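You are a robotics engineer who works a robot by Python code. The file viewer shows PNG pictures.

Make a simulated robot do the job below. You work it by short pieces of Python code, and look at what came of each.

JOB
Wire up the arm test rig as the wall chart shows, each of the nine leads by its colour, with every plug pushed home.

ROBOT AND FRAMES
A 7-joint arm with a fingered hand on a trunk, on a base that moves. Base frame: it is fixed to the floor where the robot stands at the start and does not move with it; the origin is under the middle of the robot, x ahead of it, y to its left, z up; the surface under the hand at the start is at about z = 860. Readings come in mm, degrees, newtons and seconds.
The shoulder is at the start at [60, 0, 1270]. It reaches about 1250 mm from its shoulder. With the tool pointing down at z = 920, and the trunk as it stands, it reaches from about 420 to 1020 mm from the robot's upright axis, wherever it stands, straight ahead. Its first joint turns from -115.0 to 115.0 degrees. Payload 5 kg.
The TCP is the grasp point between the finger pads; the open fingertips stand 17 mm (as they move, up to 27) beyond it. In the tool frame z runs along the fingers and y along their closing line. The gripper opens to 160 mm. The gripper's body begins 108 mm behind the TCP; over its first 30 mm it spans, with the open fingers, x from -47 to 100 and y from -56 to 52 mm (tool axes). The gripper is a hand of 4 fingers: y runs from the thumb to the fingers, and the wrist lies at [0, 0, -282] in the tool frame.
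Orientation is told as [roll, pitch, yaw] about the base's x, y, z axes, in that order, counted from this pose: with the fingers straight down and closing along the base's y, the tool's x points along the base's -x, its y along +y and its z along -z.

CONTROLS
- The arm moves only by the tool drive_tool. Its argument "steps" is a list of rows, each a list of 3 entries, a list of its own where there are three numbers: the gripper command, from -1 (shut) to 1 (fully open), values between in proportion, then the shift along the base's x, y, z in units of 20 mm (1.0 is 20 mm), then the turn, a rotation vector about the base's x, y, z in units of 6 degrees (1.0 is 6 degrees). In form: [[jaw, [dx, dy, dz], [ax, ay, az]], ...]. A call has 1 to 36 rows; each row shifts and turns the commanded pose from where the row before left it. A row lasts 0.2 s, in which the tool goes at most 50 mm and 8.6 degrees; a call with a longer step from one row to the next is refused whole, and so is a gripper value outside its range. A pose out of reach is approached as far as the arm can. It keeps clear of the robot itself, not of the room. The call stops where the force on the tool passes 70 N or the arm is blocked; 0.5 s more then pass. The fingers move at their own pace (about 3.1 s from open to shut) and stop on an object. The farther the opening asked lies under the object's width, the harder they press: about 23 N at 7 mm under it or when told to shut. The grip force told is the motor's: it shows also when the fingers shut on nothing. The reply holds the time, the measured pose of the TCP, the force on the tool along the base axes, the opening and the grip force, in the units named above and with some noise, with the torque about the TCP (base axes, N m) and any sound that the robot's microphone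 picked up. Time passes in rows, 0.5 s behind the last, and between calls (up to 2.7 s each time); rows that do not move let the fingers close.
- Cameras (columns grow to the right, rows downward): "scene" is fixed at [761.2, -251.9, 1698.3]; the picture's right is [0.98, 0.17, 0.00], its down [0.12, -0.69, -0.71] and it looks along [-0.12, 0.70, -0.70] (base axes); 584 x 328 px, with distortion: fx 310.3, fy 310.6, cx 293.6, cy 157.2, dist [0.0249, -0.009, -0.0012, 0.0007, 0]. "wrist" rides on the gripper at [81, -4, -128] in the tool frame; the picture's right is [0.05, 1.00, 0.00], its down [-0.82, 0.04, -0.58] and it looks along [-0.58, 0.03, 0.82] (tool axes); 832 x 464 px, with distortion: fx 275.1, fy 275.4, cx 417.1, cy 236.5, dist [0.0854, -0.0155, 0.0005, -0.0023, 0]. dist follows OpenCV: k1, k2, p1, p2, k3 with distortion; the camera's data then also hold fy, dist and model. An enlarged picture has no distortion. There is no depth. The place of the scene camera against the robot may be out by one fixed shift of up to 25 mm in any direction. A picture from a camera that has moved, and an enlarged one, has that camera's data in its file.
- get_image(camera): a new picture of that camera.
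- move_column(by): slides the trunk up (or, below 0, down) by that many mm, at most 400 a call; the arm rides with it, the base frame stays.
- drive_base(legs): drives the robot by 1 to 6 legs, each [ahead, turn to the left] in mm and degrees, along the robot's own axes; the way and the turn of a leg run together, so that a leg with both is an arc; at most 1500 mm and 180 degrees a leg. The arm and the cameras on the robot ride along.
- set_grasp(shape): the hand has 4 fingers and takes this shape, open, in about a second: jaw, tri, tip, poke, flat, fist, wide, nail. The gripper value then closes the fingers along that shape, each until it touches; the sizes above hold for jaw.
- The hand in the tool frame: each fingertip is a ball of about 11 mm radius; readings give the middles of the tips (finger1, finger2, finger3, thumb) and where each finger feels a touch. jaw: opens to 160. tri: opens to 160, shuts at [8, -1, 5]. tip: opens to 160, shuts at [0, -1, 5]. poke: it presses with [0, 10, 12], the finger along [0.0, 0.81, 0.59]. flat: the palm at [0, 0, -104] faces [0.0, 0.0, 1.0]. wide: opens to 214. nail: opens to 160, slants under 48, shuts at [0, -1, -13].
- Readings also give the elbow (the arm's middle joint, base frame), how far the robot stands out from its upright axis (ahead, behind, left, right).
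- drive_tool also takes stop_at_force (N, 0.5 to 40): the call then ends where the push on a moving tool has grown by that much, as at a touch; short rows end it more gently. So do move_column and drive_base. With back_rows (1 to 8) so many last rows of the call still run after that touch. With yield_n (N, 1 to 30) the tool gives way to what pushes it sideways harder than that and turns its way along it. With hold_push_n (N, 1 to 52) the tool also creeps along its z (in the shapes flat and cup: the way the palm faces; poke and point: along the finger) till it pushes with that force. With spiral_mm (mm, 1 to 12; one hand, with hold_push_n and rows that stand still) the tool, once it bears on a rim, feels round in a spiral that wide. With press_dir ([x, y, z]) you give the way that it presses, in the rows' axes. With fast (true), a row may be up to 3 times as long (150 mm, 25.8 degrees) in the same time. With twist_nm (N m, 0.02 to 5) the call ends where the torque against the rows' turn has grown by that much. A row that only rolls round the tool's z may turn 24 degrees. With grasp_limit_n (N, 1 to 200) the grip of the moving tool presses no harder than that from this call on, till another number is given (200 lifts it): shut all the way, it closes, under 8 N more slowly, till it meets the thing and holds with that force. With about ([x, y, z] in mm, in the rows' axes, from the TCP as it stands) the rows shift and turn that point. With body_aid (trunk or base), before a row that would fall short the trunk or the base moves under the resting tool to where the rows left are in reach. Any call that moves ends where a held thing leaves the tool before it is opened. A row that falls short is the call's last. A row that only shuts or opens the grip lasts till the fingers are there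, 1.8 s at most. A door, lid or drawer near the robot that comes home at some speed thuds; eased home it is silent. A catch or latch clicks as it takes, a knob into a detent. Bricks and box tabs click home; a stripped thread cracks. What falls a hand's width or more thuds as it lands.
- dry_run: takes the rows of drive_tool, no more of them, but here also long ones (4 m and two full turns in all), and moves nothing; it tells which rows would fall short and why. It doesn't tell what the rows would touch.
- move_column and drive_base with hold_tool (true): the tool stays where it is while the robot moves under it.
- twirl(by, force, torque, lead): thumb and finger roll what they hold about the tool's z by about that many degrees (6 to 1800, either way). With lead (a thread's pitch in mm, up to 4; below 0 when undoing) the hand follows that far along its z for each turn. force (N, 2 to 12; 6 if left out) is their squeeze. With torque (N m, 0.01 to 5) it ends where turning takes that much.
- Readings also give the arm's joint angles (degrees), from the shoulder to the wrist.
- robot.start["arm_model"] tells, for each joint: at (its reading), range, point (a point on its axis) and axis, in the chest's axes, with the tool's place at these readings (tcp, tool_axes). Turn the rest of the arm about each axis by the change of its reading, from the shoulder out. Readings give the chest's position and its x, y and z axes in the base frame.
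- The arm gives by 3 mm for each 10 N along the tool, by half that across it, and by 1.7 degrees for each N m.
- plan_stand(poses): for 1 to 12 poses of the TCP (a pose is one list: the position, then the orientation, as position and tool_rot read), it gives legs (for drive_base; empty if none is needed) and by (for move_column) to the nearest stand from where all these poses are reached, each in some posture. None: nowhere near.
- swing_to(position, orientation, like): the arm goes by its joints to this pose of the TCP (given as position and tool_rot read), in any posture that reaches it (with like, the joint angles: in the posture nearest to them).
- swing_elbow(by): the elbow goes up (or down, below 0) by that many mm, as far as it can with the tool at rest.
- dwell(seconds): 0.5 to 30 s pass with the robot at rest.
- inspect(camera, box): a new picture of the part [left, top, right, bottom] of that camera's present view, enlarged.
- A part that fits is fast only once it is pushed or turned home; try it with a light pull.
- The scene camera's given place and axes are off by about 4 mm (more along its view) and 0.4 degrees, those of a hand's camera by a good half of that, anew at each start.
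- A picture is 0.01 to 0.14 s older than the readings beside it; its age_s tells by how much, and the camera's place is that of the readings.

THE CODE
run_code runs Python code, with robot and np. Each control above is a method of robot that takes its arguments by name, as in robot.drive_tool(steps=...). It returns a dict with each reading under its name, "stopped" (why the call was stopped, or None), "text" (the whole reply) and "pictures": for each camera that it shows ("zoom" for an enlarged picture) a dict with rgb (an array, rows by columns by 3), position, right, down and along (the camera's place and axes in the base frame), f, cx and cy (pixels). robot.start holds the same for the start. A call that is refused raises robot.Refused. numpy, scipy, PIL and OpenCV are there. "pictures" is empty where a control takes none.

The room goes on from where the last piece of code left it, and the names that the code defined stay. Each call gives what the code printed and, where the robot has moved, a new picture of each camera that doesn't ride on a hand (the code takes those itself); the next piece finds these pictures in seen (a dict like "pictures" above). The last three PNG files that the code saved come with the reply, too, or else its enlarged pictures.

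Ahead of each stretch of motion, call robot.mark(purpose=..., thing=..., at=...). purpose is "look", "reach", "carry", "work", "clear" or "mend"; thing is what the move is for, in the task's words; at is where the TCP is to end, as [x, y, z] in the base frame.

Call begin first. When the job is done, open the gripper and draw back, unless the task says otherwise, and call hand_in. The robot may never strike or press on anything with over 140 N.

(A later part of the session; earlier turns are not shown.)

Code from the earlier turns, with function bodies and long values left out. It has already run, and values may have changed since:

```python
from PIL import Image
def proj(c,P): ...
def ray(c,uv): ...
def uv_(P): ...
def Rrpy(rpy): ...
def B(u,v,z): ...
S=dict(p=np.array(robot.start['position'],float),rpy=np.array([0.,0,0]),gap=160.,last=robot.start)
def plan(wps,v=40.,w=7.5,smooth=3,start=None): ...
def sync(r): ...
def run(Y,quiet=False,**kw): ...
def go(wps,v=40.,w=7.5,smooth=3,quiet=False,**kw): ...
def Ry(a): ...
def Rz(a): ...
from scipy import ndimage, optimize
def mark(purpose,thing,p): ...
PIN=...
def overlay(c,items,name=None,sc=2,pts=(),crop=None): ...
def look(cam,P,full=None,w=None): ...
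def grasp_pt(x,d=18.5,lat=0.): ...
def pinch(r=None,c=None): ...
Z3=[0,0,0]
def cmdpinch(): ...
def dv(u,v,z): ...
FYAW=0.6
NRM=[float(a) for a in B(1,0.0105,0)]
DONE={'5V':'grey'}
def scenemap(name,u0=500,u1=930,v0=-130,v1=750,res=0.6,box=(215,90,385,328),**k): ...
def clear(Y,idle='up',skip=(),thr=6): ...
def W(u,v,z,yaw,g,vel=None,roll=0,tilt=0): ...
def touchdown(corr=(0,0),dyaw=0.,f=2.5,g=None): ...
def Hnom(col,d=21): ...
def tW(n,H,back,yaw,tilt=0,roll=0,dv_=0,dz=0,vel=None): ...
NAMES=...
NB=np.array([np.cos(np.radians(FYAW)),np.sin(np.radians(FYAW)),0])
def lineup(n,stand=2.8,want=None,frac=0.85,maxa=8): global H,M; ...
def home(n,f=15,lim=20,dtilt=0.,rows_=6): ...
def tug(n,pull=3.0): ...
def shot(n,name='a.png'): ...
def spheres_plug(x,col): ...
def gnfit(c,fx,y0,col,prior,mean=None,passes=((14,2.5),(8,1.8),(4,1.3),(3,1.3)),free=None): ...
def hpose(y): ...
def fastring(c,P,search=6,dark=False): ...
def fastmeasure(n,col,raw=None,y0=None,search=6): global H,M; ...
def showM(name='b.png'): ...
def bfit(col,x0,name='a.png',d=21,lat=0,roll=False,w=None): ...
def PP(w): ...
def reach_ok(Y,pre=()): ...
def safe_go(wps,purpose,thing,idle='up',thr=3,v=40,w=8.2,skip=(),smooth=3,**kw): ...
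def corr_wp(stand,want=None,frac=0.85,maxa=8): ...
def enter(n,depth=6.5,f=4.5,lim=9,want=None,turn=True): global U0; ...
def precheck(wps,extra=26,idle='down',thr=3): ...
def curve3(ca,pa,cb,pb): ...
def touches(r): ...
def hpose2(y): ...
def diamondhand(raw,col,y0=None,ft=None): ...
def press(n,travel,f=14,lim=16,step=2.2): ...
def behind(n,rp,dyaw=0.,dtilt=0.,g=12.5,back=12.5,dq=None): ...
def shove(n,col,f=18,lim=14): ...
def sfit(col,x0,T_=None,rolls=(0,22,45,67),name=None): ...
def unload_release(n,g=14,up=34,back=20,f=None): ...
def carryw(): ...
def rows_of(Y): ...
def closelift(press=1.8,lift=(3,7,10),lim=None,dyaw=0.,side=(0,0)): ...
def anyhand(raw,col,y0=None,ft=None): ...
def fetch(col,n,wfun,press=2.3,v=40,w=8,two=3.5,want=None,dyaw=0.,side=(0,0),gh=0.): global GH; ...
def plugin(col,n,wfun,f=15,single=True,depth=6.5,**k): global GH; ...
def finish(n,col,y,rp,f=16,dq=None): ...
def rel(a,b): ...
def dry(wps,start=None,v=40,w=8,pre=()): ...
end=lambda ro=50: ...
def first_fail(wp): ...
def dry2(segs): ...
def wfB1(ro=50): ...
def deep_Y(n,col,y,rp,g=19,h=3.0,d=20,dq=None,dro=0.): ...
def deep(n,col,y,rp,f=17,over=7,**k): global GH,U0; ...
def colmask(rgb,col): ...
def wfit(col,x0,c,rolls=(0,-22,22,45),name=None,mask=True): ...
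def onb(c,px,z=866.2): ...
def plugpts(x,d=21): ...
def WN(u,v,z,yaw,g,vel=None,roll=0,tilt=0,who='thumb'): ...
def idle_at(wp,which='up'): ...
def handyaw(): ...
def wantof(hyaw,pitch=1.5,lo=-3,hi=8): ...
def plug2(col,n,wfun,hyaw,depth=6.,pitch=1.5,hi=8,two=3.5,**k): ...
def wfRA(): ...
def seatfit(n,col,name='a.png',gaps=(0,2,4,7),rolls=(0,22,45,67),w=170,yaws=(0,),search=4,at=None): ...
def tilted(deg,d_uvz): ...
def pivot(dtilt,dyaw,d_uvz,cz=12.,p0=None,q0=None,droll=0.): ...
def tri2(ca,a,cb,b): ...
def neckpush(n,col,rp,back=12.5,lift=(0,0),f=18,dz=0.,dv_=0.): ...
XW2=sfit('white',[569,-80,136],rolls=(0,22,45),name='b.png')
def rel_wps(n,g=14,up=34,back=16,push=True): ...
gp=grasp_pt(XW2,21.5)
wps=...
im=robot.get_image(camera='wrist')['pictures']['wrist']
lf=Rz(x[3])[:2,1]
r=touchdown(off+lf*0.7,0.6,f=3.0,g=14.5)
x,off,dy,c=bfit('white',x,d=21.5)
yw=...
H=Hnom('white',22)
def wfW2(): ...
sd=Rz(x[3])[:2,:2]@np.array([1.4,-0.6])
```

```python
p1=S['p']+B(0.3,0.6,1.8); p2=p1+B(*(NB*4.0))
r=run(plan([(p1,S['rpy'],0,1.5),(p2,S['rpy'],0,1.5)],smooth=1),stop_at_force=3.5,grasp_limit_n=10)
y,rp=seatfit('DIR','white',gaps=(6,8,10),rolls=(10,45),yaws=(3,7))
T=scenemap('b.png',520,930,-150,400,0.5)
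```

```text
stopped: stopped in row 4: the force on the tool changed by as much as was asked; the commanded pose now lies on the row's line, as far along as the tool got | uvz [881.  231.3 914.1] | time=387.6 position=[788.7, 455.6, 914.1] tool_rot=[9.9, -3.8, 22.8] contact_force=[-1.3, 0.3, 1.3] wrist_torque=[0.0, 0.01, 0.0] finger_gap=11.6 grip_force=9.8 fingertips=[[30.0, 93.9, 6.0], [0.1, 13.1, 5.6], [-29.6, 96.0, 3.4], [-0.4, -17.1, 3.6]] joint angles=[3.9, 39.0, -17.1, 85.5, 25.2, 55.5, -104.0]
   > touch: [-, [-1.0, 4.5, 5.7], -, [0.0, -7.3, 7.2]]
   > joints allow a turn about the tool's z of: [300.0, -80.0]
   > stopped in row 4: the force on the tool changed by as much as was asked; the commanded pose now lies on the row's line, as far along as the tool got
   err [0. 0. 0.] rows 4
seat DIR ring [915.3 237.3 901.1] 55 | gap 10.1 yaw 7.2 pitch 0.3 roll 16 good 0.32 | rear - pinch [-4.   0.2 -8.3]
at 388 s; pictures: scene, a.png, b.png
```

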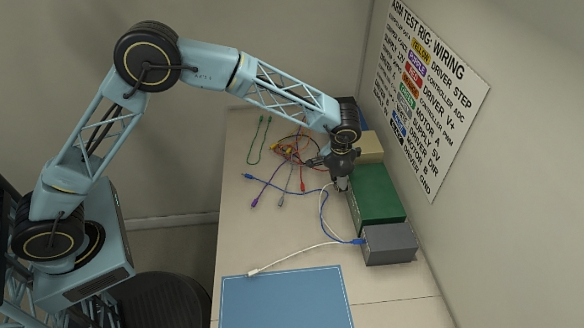

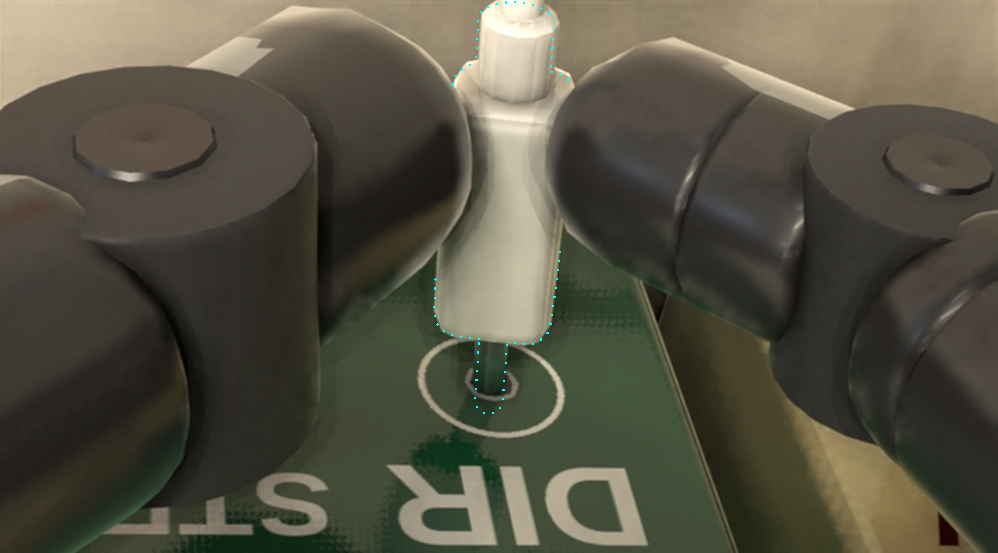

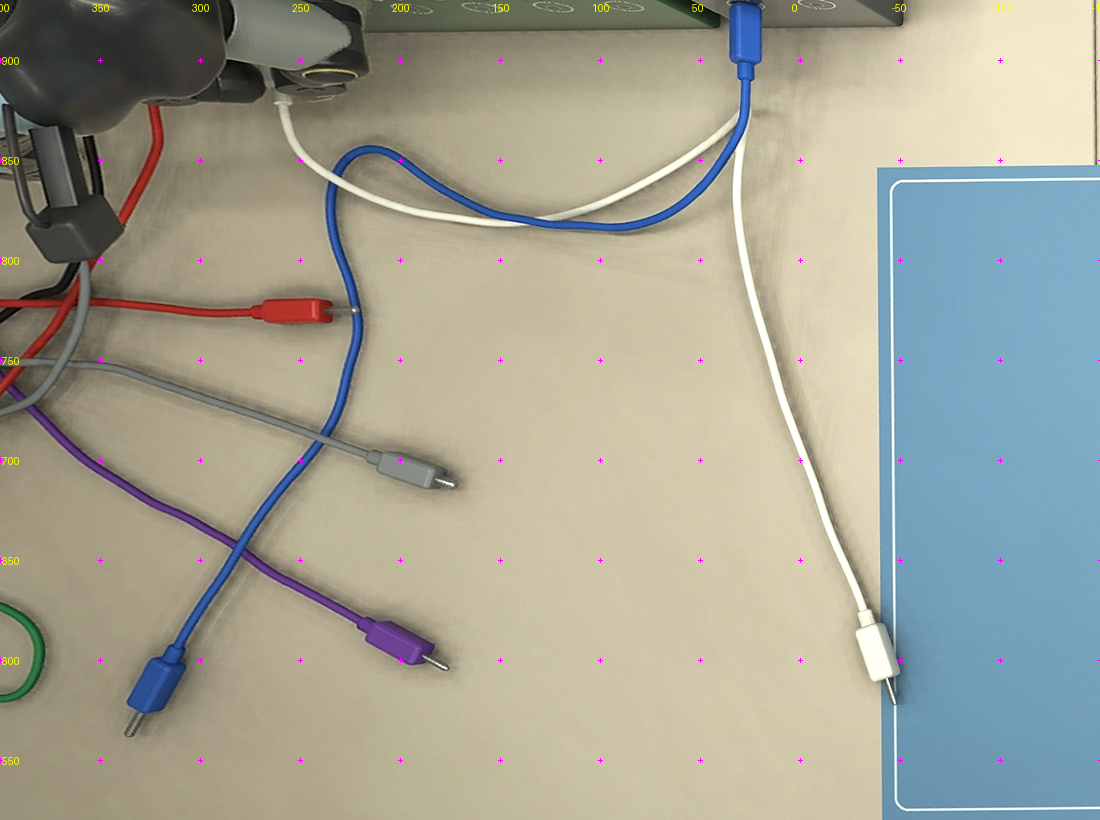

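```python
def neck_Y(y,rp,dyaw=0.,dtilt=0.,droll=0.,g=14.5,back=12.5,dz=-1.0):
    p0=S['p'].copy(); q0=S['rpy'].copy(); a=np.radians(FYAW+y[3]*0.7); tgt=rp-back*np.array([np.cos(a),np.sin(a),0])+[0,0.5,dz]
    zt=uv_(Rrpy(q0)@np.array([0,0,1.])); h=(tgt@zt)*zt
    pB,qB=pivot(dtilt*.7,dyaw*.7,(tgt-h)*0.95+h*0.1,cz=4.9,droll=droll*.7); pC,qC=pivot(dtilt,dyaw,tgt,cz=4.9,droll=droll)
    Y=np.vstack([np.r_[p0,q0,0],np.r_[p0,q0,g],plan([(pB,qB,g,7),(pC,qC,g,5)],w=4,smooth=1,start=(p0,q0,g))[1:],np.r_[pC,qC,0],np.r_[pC,qC,0]])
    return Y
def neck(n,col,y,rp,move=True,**k):
    Y=neck_Y(y,rp,**k); Y2=np.vstack([Y,np.r_[Y[-1,:3]+B(*(NB*(y[0]+4)))+B(0,y[3]*0.6,0),Y[-1,3:]]]); bad=clear(Y2[1:],'down',thr=6)
    if not move: return
    if not all(b[0]>0 for b in bad.values()) or not reach_ok(Y2): print('NOT MOVED'); return y,rp
    mark('work',f'{col} plug into {NAMES[n]}',Y2[-1,:3]); r=run(Y,grasp_limit_n=13,quiet=True); print('behind',r['time'],r['stopped'],touches(r),uv_(r['contact_force']).round(1))
    return seatfit(n,col,gaps=(y[0],y[0]+2),rolls=(0,22,45,67),yaws=(0,5),w=200)
for dro in (0,3,5): neck('DIR','white',y,rp,move=False,dyaw=-2,droll=dro,dtilt=1)
```

```text
clear: {'supply': (4.2, 'idle', 7), 'plug 0V': (0.0, 'idle', 7)} of 8
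clear: {'supply': (4.2, 'idle', 7), 'plug 0V': (5.0, 'idle', 7)} of 8
clear: {'supply': (4.2, 'idle', 7)} of 8
at 388 s; pictures: none, as the robot has not moved
```

```python
y,rp=neck('DIR','white',y,rp,dyaw=-2,droll=3,dtilt=1)
cs=look('scene',[865,10,880],w=60); overlay(cs,[],'b.png',2)
```

```text
clear: {'supply': (4.2, 'idle', 7), 'plug 0V': (5.0, 'idle', 7)} of 8
behind 390.2 None [None, None, None, None] [-0.1  0.2  0.7]
seat DIR ring [915.3 235.  901.5] 58 | gap 12.7 yaw 7.2 pitch 1.0 roll 82 good 0.46 | rear - pinch [8.6 1.5 1.7]
at 390 s; pictures: scene, a.png, b.png
```

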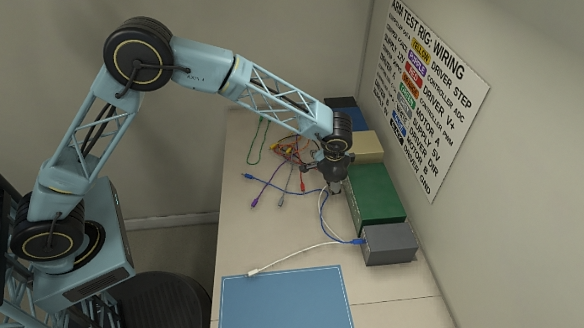

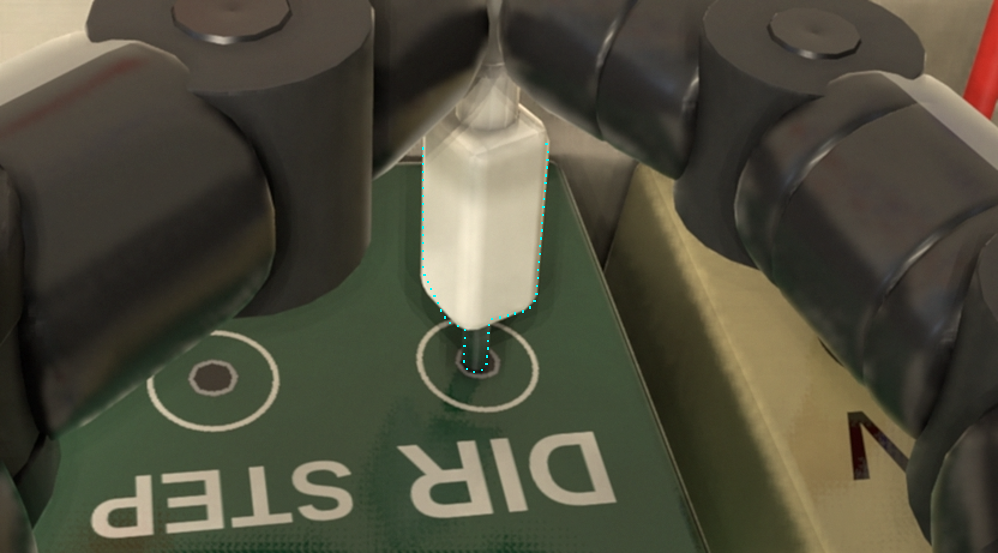

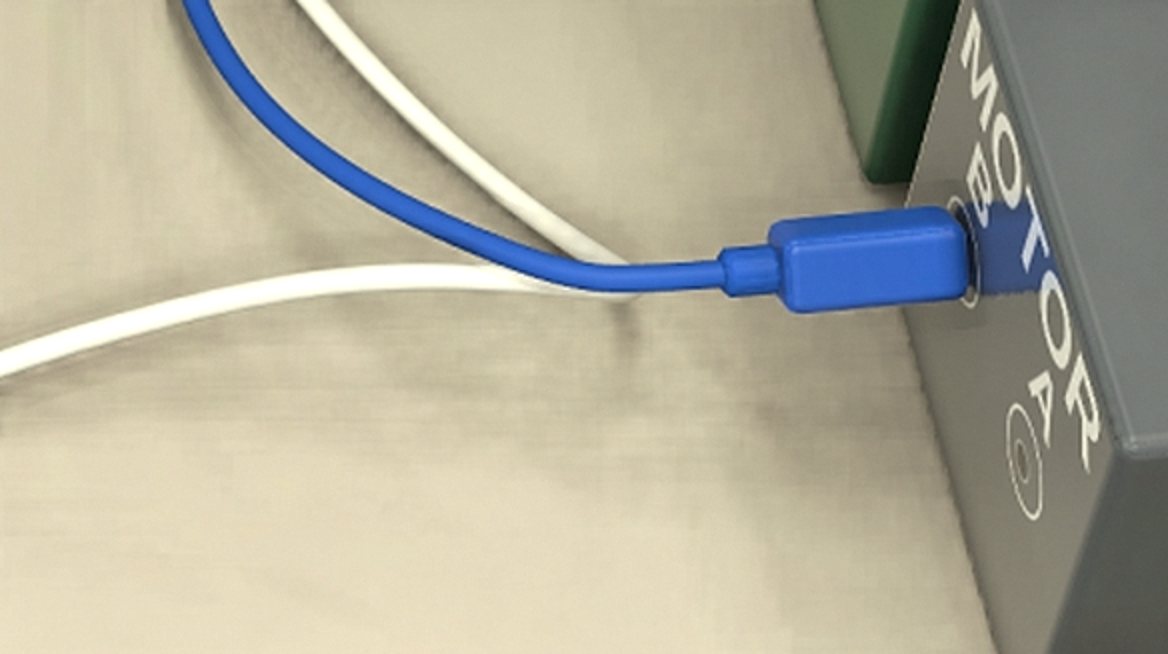

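```python
def drive_home(n,col,y,rp,f=18,lim=14,bias=-0.6):
    """neck in the pads: come into line while the pin goes in, then press"""
    lat=rp[1]+(y[0]+27.3)*np.sin(np.radians(y[3]))+bias; up=rp[2]+(y[0]+27.3)*np.sin(np.radians(y[4])); a=max(3.,min(9.,y[0]-4+rp[0]-9))
    print('line up',round(lat,1),round(up,1),'ahead',round(a,1))
    p1=S['p']+B(*(NB*a*.45+[0,lat*.6,up*.7])); p2=S['p']+B(*(NB*a+[0,lat,up]))
    r=run(plan([(p1,S['rpy'],0,2.2),(p2,S['rpy'],0,2.2)],smooth=1),stop_at_force=10,grasp_limit_n=lim,quiet=True); print('in line',r['time'],r['stopped'],uv_(r['contact_force']).round(1))
    y,rp=seatfit(n,col,'b.png',gaps=(max(0,y[0]-a),max(0,y[0]-a+3)),rolls=(0,22,45,67),yaws=(2,),w=200)
    if not(y[0]<PIN[col][0]-2.5 and abs(rp[1])<4 and abs(rp[2])<4): print('CHECK'); return y,rp
    o=np.array([0,rp[1]+(y[0]+27.3)*np.sin(np.radians(y[3]))+bias,rp[2]])*0.7
    r=robot.drive_tool(steps=[[-1,dv(*(NB*1.2+o/2)),Z3]]*2+[[-1,dv(*(NB*1.0)),Z3]]+[[-1,Z3,Z3]]*4,hold_push_n=f,press_dir=NRM,grasp_limit_n=lim); S['last']=r; sync(r)
    ok='snap' in r['text']; print('press',r['time'],r['stopped'],uv_(r['contact_force']).round(1),touches(r),'SNAP' if ok else 'no snap')
    if ok: DONE[n]=col
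    return seatfit(n,col,gaps=(0,2,5),w=200)
y,rp=drive_home('DIR','white',y,rp)
```

```text
line up 5.8 2.4 ahead 8.3
in line 391.8 None [-7.7 -2.   0.1]
seat DIR ring [915.3 236.5 900.1] 52 | gap 8.4 yaw 0.2 pitch -0.4 roll 59 good 0.51 | rear - pinch [ 9.9  0.4 -0.7]
press 393.4 None [-17.9  -3.3  -0.8] [None, None, None, [-8.8, -8.1, 8.6]] no snap
seat DIR ring [915.3 236.4 900.7] 48 | gap 7.5 yaw -1.0 pitch 0.4 roll 65 good 0.53 | rear - pinch [7.8 0.6 0.5]
at 393 s; pictures: scene, b.png, a.png
```

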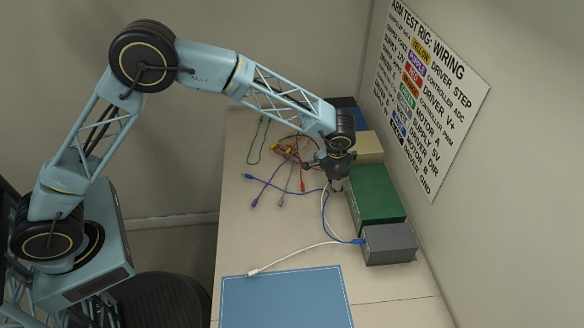

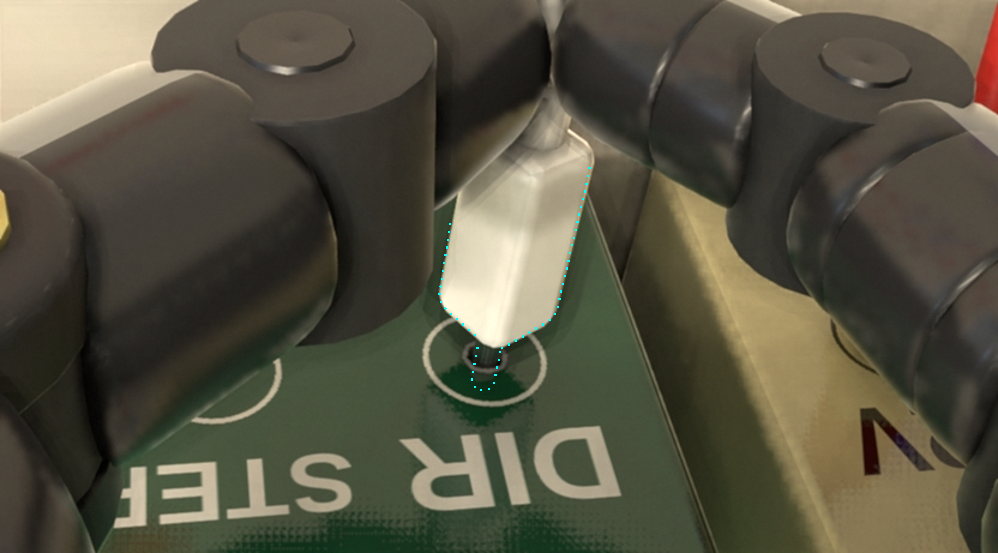

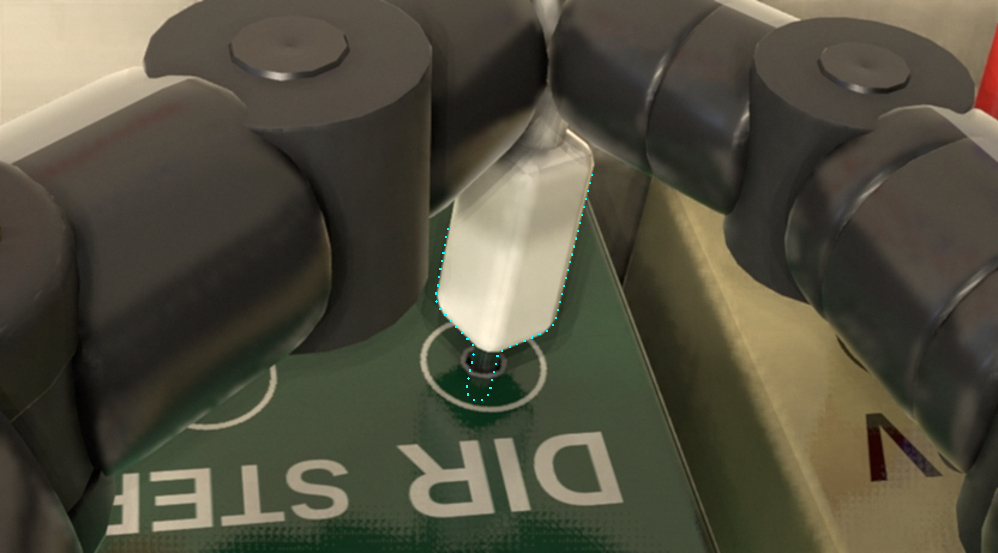

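```python
def shove2(n,col,o=(0,0,0),f=22,lim=15):
    o=np.array(o,float)
    r=robot.drive_tool(steps=[[-1,dv(*(NB*0.6+o/2)),Z3]]*2+[[-1,dv(*(NB*0.6)),Z3]]+[[-1,Z3,Z3]]*4,hold_push_n=f,press_dir=NRM,grasp_limit_n=lim); S['last']=r; sync(r)
    ok='snap' in r['text']; print('press',r['time'],r['stopped'],uv_(r['contact_force']).round(1),touches(r),'SNAP' if ok else 'no snap')
    if ok: DONE[n]=col
    return seatfit(n,col,gaps=(0,2,5,7),w=200)
y,rp=shove2('DIR','white',(0,-1.6,0),f=22)
```

```text
press 394.9 None [-22.3  -2.1  -0.1] [None, None, None, [-9.1, -8.3, 7.7]] no snap
seat DIR ring [915.3 235.8 900.5] 48 | gap 6.9 yaw -0.4 pitch 0.5 roll 67 good 0.54 | rear - pinch [7.9 1.4 0.1]
at 395 s; pictures: scene, a.png
```

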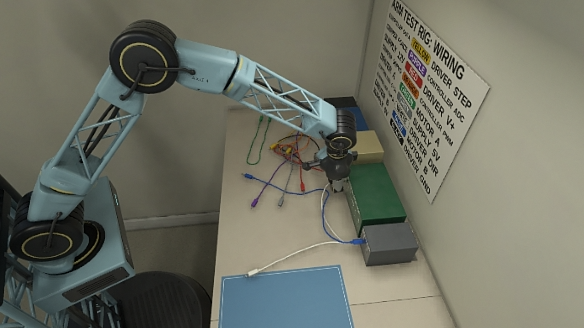

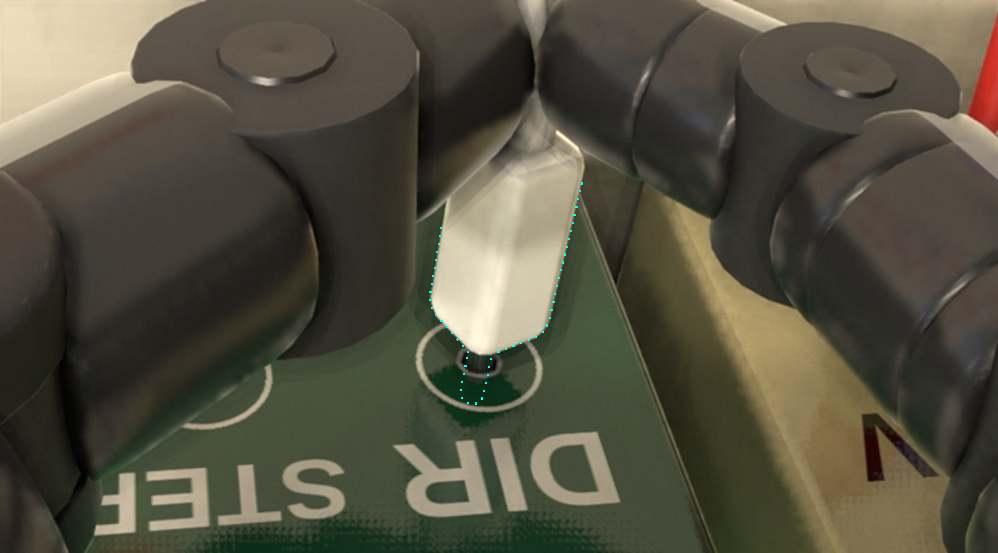

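```python
y,rp=shove2('DIR','white',(0,0.9,0),f=28,lim=18)
```

```text
press 396.7 None [-31.5  -6.1   1.4] [None, None, None, [-7.3, -7.2, 7.8]] no snap
seat DIR ring [915.3 236.5 900.1] 46 | gap 6.5 yaw -0.3 pitch 0.0 roll 72 good 0.54 | rear - pinch [7.2 1.3 0.9]
at 397 s; pictures: scene, a.png
```

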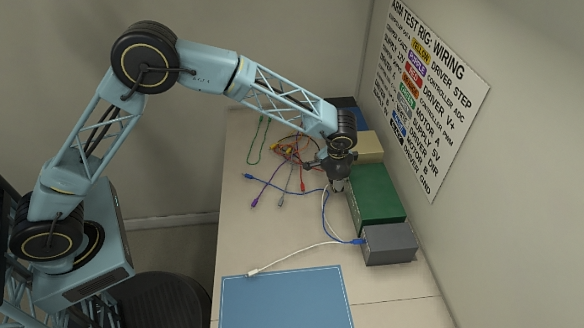

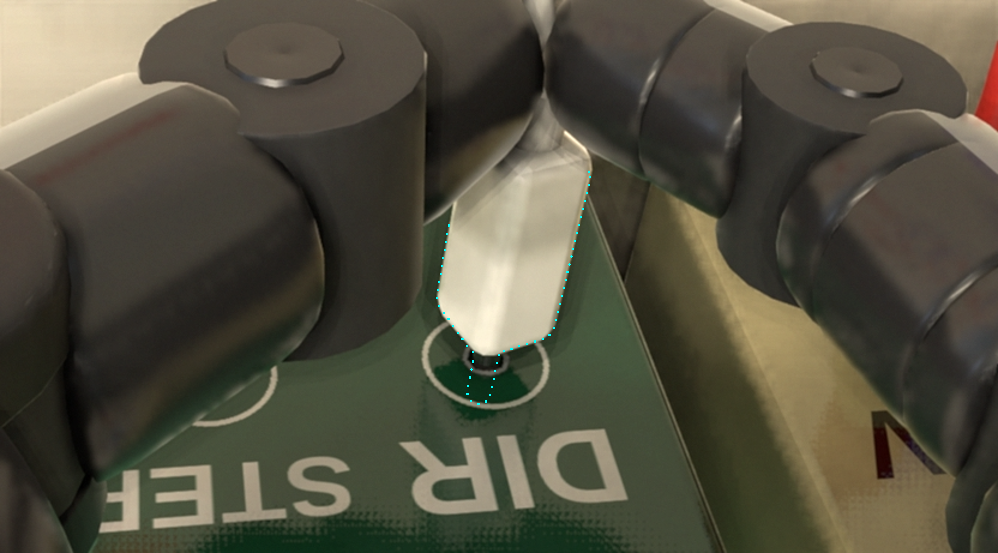

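```python
r=robot.drive_tool(steps=[[-1,dv(-1.0,-0.3,0.8),Z3]]*2+[[-1,dv(0,0,0.7),Z3]]*2+[[-1,Z3,Z3]]*3,hold_push_n=19,press_dir=NRM,grasp_limit_n=16); S['last']=r; sync(r)
ok='snap' in r['text']; print('press',r['time'],r['stopped'],uv_(r['contact_force']).round(1),r['wrist_torque'],touches(r),'SNAP' if ok else 'no snap')
if ok: DONE['DIR']='white'
y,rp=seatfit('DIR','white',gaps=(0,2,5,7),w=200)
```

```text
press 398.2 None [-17.6  -3.2   0.3] [-0.08, 0.14, 0.0] [None, None, None, [-8.5, -8.1, 7.7]] SNAP
seat DIR ring [915.3 235.8 901.1] 24 | gap 0.4 yaw -0.5 pitch -0.2 roll 66 good 0.53 | rear - pinch [ 8.8  1.7 -1.9]
at 398 s; pictures: scene, a.png
```

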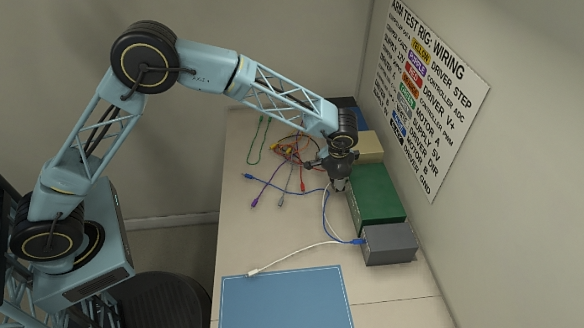

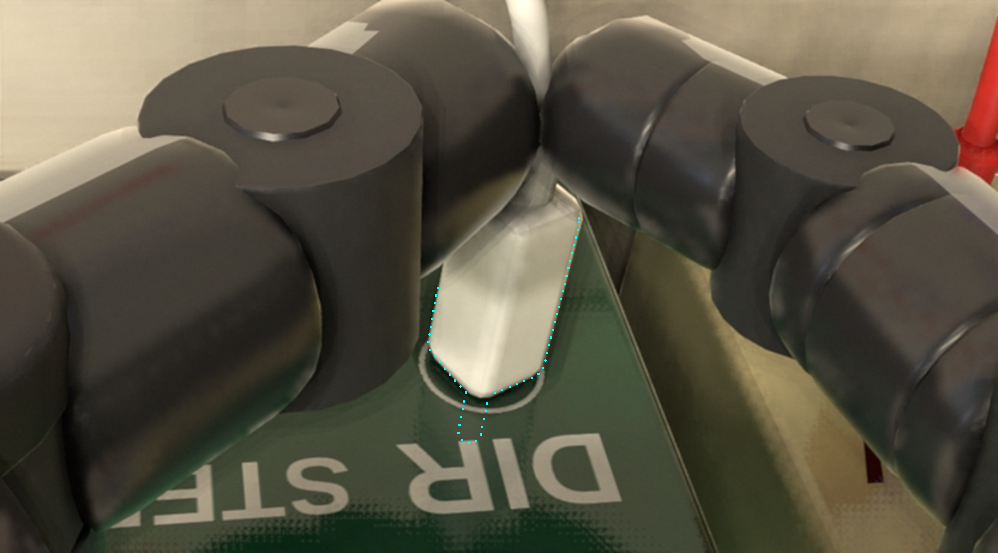

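```python
T=scenemap('a.png',580,930,200,720,0.35)
cs=look('scene',[715,455,866],w=45); overlay(cs,[],'b.png',2.2); print(DONE)
```

```text
{'5V': 'grey', '0V': 'black', 'G1': 'purple', 'G2': 'orange', 'PWM': 'orange', 'MB': 'blue', '12V': 'red', 'DIR': 'white'}
at 398 s; pictures: a.png, b.png
```

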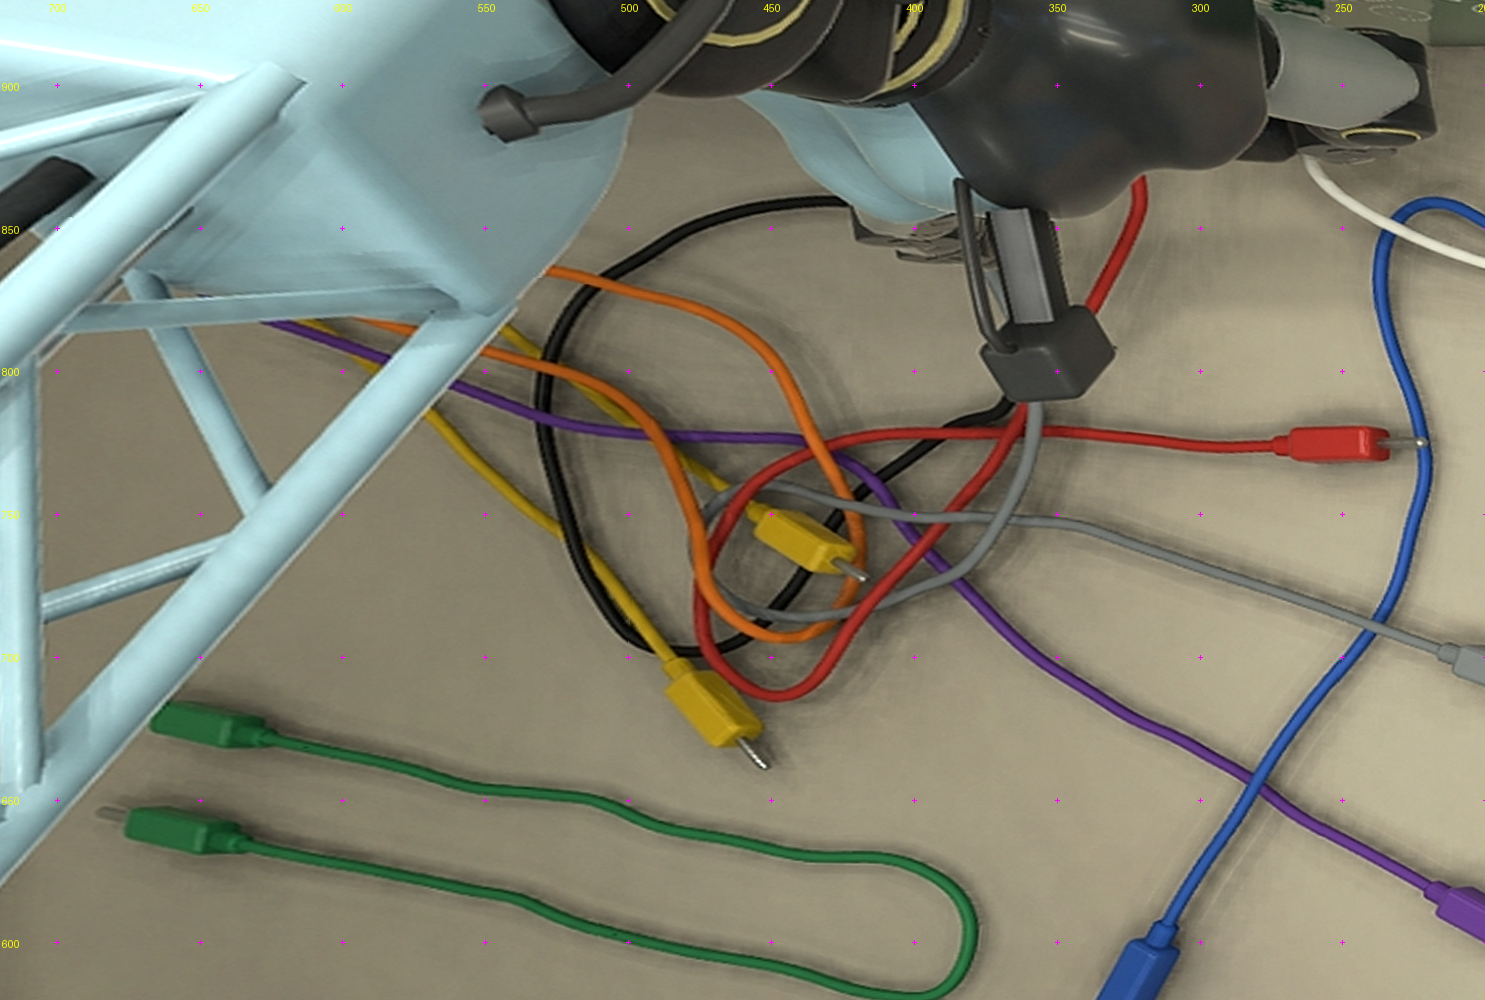

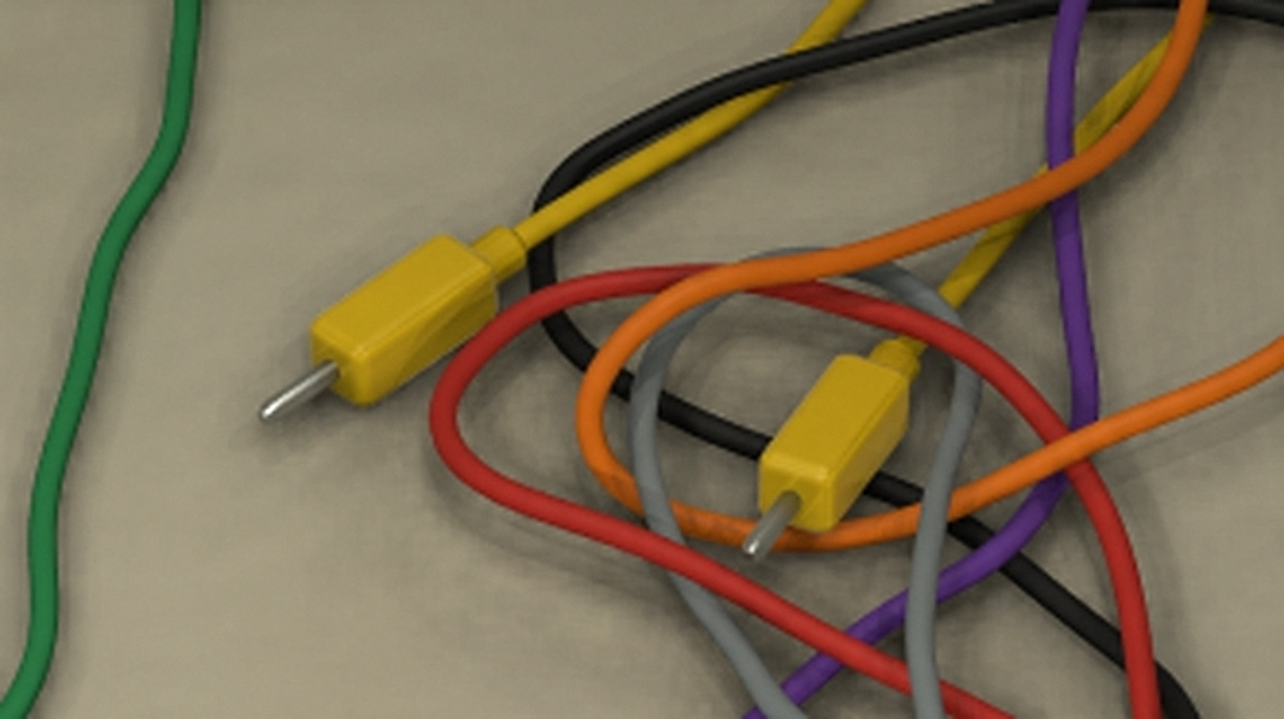

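```python
XY2=sfit('yellow',[672,461,-138],rolls=(0,22,45))
gp=grasp_pt(XY2,14); yw=XY2[3]
wps=rel_wps('DIR')+[W(790,290,965,-25,12),W(700,450,950,yw+20,6),W(gp[0],gp[1],925,yw,5),W(gp[0],gp[1],908,yw,5,12)]
r=safe_go(wps,'reach','yellow plug',thr=3,skip=('DIR',),idle='both')
print(pinch().round(1))
cw=look('wrist',[695,465,868],w=260); XY2=wfit('yellow',[XY2[0],XY2[1],XY2[3]],cw); overlay(cw,[(XY2,'yellow')],'a.png',1.4,pts=plugpts(XY2,21.5))
cs=look('scene',[715,455,866],w=50); overlay(cs,[],'b.png',2)
```

```text
scene fit yellow [ 671.3  460.8  866.9 -141.7    0.    -6.6] [(0.58, -7), (0.58, 23), (0.57, 37)]
clear: {'supply': (3.5, 'idle', 0), 'plug 0V': (8.0, 'idle', 1)} of 27
stopped: None | uvz [682.7 468.4 913.6] | time=404.0 position=[534.9, 631.9, 913.6] tool_rot=[0.0, -0.4, -126.4] contact_force=[0.4, -0.1, 0.3] wrist_torque=[0.03, 0.0, 0.03] finger_gap=5.9 grip_force=0.1 fingertips=[[30.3, 125.0, -15.4], [0.8, 13.0, 5.6], [-30.2, 124.9, -14.8], [0.3, -16.4, 4.4]] joint angles=[-27.3, 33.6, -20.9, 95.3, 14.0, 54.2, 78.0]
   > joints allow a turn about the tool's z of: [0.0, -290.0]
   err [ 0.7 -1.   0.7] rows 27
[682.7 468.3 908.7]
wrist fit yellow [ 673.7  463.9  866.5 -140.2    0.    -3.4] [(0.52, -3), (0.52, -4), (0.52, -3), (0.26, 27)]
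at 404 s; pictures: scene, a.png, b.png
```

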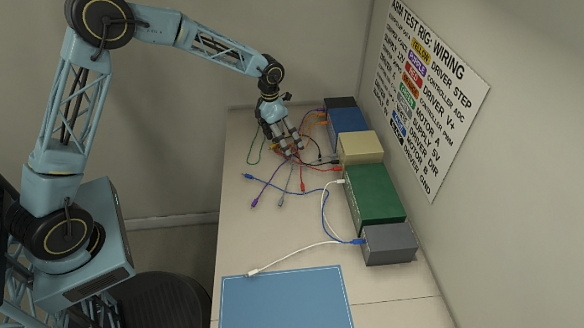

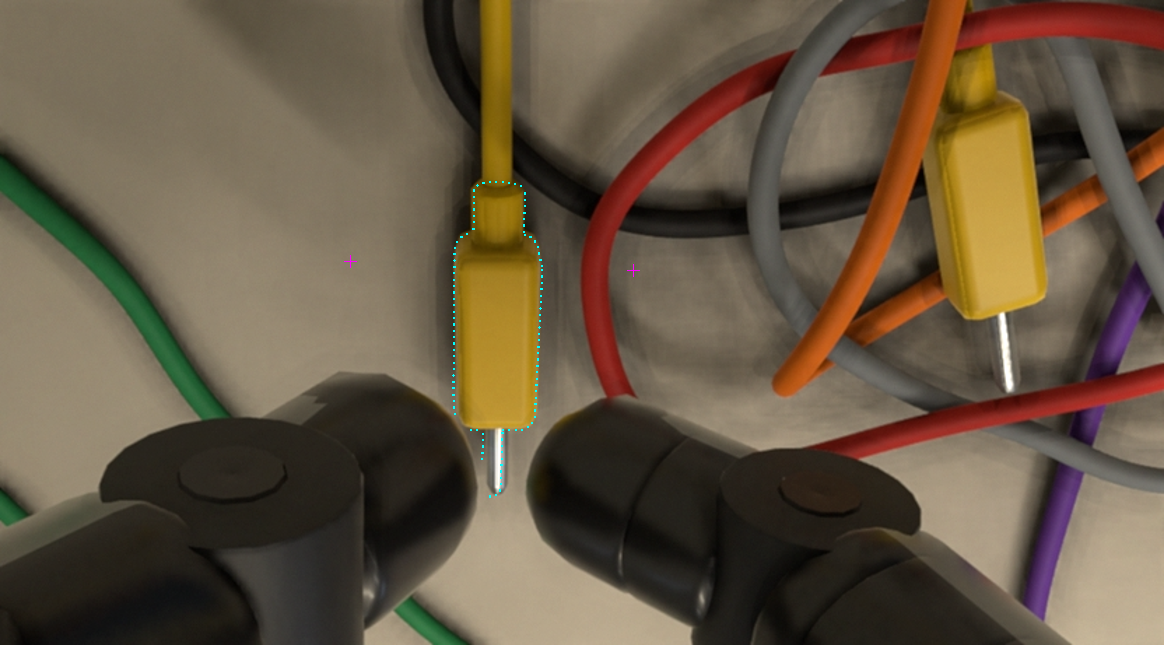

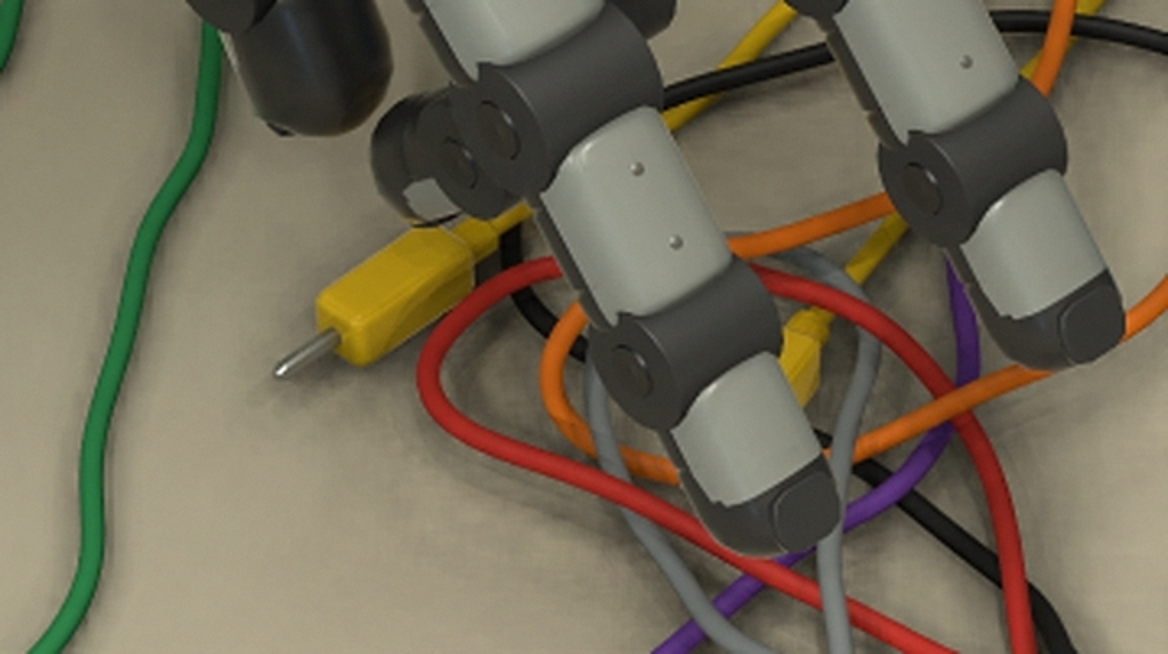

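```python
def trace(cw,cs,col,pts,z0=858,z1=900):
    ms=colmask(cs['rgb'],col); ds=ndimage.gaussian_filter(ndimage.distance_transform_edt(ms)-ndimage.distance_transform_edt(~ms),1); out=[]
    for a in pts:
        o,d=ray(cw,a); zs=np.linspace(z0,z1,169); P=o+((zs-o[2])/d[2])[:,None]*d; q,_=proj(cs,P)
        sc=ndimage.map_coordinates(ds,[q[:,1],q[:,0]],order=1,mode='nearest'); i=np.argmax(sc); out.append((uv_(P[i]),sc[i]))
    return out
d_=XY2[:3]-sfit('yellow',[672,461,-140],T_=[cs],rolls=(0,))[:3]; print('wrist - scene',d_.round(1))
cs2=dict(cs); cs2['position']=np.array(cs['position'])+B(*d_)
for P,s_ in trace(cw,cs2,'red',np.array([(622,390),(603,340),(596,280),(606,220),(645,165),(700,115)])/1.4):
    print(P.round(1),round(s_,1),'ahead/left',((P-XY2[:3])@Rz(XY2[3]))[:2].round(1))
for px in ((560,195),(620,218),(690,224)):
    P=onb(cw,np.array(px)/1.4,862); print('black',((P-XY2[:3])@Rz(XY2[3]))[:2].round(1))
```

```text
scene fit yellow [ 671.2  459.7  867.5 -141.2    0.   -14.5] [(0.53, -15)]
wrist - scene [ 2.5  4.3 -1. ]
[691.7 454.7 872. ] 5.3 ahead/left [-7.9 18.6]
[694.9 461.4 869.8] 5.2 ahead/left [-14.7  15.5]
[700.6 468.3 869.2] 5.7 ahead/left [-23.5  13.8]
[707.5 473.  868.5] 5.2 ahead/left [-31.8  14.6]
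[715.9 473.6 866. ] -10.6 ahead/left [-38.6  19.5]
[724.6 470.5 858. ] -36.0 ahead/left [-43.3  27.5]
black [-32.9   8.5]
black [-29.9  17.2]
black [-29.3  27.2]
at 404 s; pictures: none, as the robot has not moved
```

```python
def pcorr():
    """measured minus commanded pinch"""
    return pinch()-cmdpinch()
e_=pinch(c=cw)-cmdpinch(); print(e_.round(1))
gp=grasp_pt(XY2,9,-0.5)-e_[:2]; yw=XY2[3]
mark('reach','yellow plug',B(*grasp_pt(XY2,21.5),879))
r=go([W(gp[0],gp[1],890-e_[2],yw,3.5,7),W(gp[0],gp[1],883.2-e_[2],yw,3.5,3.5)],smooth=2)
print(pinch().round(1),touches(r))
x,off,dy,c=bfit('yellow',XY2,d=9,w=200)
```

```text
[0.6 0.5 1. ]
stopped: None | uvz [681.7 470.3 888. ] | time=405.7 position=[533.4, 633.5, 888.0] tool_rot=[0.1, -0.5, -125.2] contact_force=[-1.0, 0.1, 0.2] wrist_torque=[0.02, -0.02, -0.02] finger_gap=5.3 grip_force=0.1 fingertips=[[30.3, 125.0, -15.4], [0.8, 13.0, 5.6], [-30.2, 124.9, -14.8], [0.4, -14.2, 4.3]] joint angles=[-26.8, 35.0, -20.1, 96.3, 14.4, 51.8, 76.6]
   > joints allow a turn about the tool's z of: [0.0, -290.0]
   err [1.7 1.2 0.9] rows 6
[681.6 470.3 883.1] [None, None, None, None]
bench fit yellow [ 6.728e+02  4.633e+02  8.657e+02 -1.396e+02 -1.000e-01  5.000e-01] good 0.52 off [-0.3 -1. ] = ahead/left [0.9 0.6] dyaw 1.0 pinch [680.  470.2 884.2]
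at 406 s; pictures: scene, a.png
```

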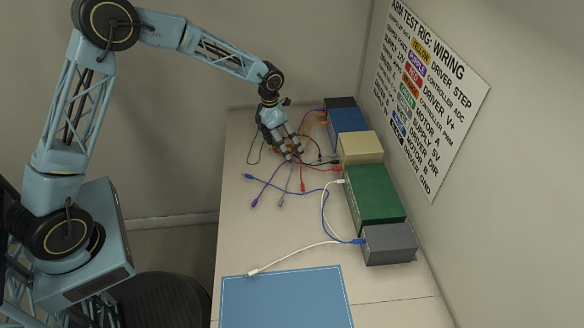

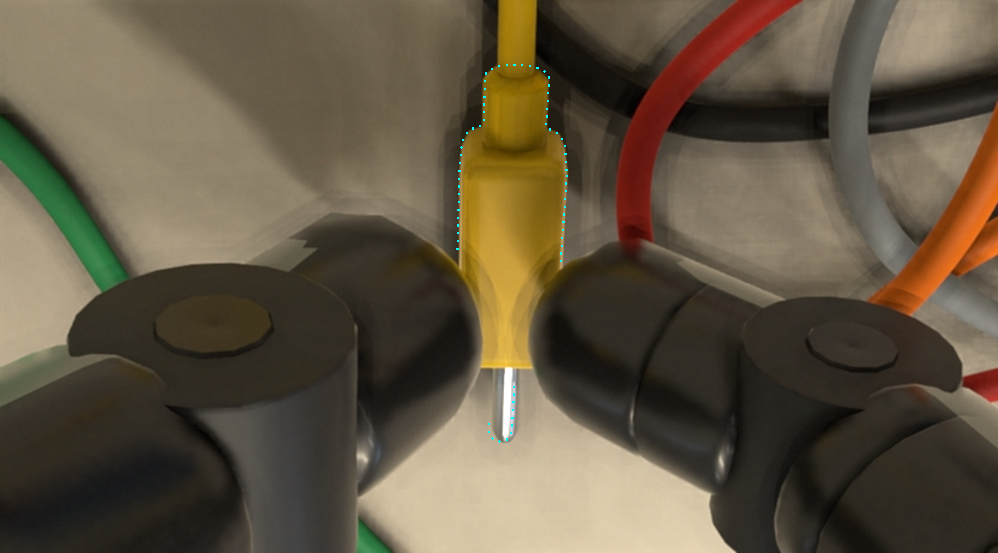

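```python
R_=Rz(x[3]); mv=lambda a,l,z_: B(*(R_@np.array([a,l,0])+[0,0,z_]))
p0=S['p'].copy(); q0=S['rpy']+[0,0,0.8]
Y=np.array([np.r_[p0,S['rpy'],3.5],np.r_[p0+mv(2,-0.8,-2.0),q0,3.5],np.r_[p0+mv(2,-0.8,-3.6),q0,3.5],np.r_[p0+mv(1.5,0,-4.2),q0,9],np.r_[p0+mv(0,0.4,-5.2),q0,14],np.r_[p0+mv(-2,0.6,-7),q0,15],np.r_[p0+mv(-6.5,0.6,-8),q0,15],np.r_[p0+mv(-11.6,0.6,-8),q0,15]])
r=run(Y); print(pinch().round(1),touches(r))
x,off,dy,c=bfit('yellow',x,d=21.5,w=200)
```

```text
stopped: None | uvz [688.6 476.7 881.6] | time=407.5 position=[538.4, 641.5, 881.6] tool_rot=[0.2, -0.5, -124.2] contact_force=[-2.0, -0.5, 1.4] wrist_torque=[0.0, -0.02, -0.03] finger_gap=15.8 grip_force=0.0 fingertips=[[30.3, 125.0, -15.4], [-0.5, 16.4, 6.6], [-30.2, 124.9, -14.8], [0.0, -20.1, 3.8]] joint angles=[-26.3, 36.5, -19.7, 94.6, 14.6, 51.9, 75.7]
   > joints allow a turn about the tool's z of: [0.0, -290.0]
   err [-0.4 -0.   2.5] rows 7
[688.6 476.7 876.7] [None, None, None, None]
bench fit yellow [ 6.782e+02  4.679e+02  8.656e+02 -1.389e+02  2.000e-01  2.000e-01] good 0.48 off [4.2 4.6] = ahead/left [-6.2 -0.7] dyaw 0.7 pinch [690.2 477.4 876.8]
at 407 s; pictures: scene, a.png
```

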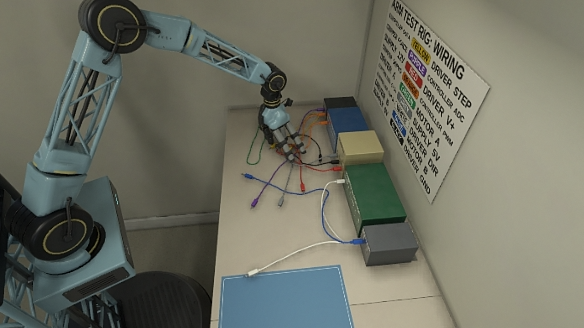

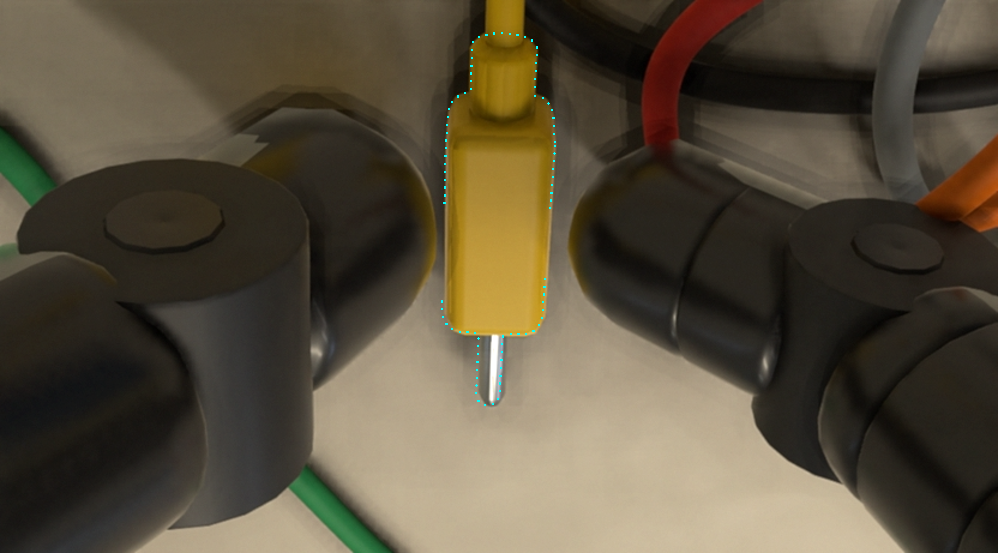

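```python
sync(S['last']); R_=Rz(x[3]); a_,l_=(Rz(-x[3])[:2,:2]@off); p0=S['p'].copy(); q0=S['rpy'].copy()
mark('mend','yellow plug, clear of the red loop',p0+mv(36,-10,3))
Y=plan([(p0+mv(2,0,9),q0,14,5),(p0+mv(a_+17.5,l_+1.0,9.5),q0,3,5),(p0+mv(a_+17.5,l_+1.0,6),q0,3,3)],smooth=1)
r=run(Y,quiet=True)
r=run(plan([(S['p']+[0,0,-7],q0,3,2)],smooth=1),stop_at_force=2.2); print(pinch().round(1),touches(r))
x,off,dy,c=bfit('yellow',x,d=4,w=200)
```

```text
stopped: stopped in row 2: the force on the tool changed by as much as was asked; the commanded pose now lies on the row's line, as far along as the tool got | uvz [682.6 467.7 887.4] | time=409.9 position=[535.0, 631.2, 887.4] tool_rot=[0.2, -0.5, -124.2] contact_force=[0.9, -0.2, 2.0] wrist_torque=[0.0, 0.01, 0.03] finger_gap=0.2 grip_force=13.0 fingertips=[[30.4, 110.2, -2.6], [-0.6, 7.5, 6.0], [-30.5, 109.9, -2.9], [0.3, -10.6, 4.1]] joint angles=[-26.4, 35.1, -19.8, 96.3, 14.3, 51.7, 75.5]
   > joints allow a turn about the tool's z of: [0.0, -290.0]
   > stopped in row 2: the force on the tool changed by as much as was asked; the commanded pose now lies on the row's line, as far along as the tool got
   err [0. 0. 0.] rows 4
[682.6 467.6 882.5] [None, None, None, None]
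bench fit yellow [ 6.777e+02  4.686e+02  8.658e+02 -1.403e+02  0.000e+00 -3.000e-01] good 0.56 off [-1.4  2.6] = ahead/left [-0.6 -2.9] dyaw -0.7 pinch [682.1 468.6 883.1]
at 410 s; pictures: scene, a.png
```

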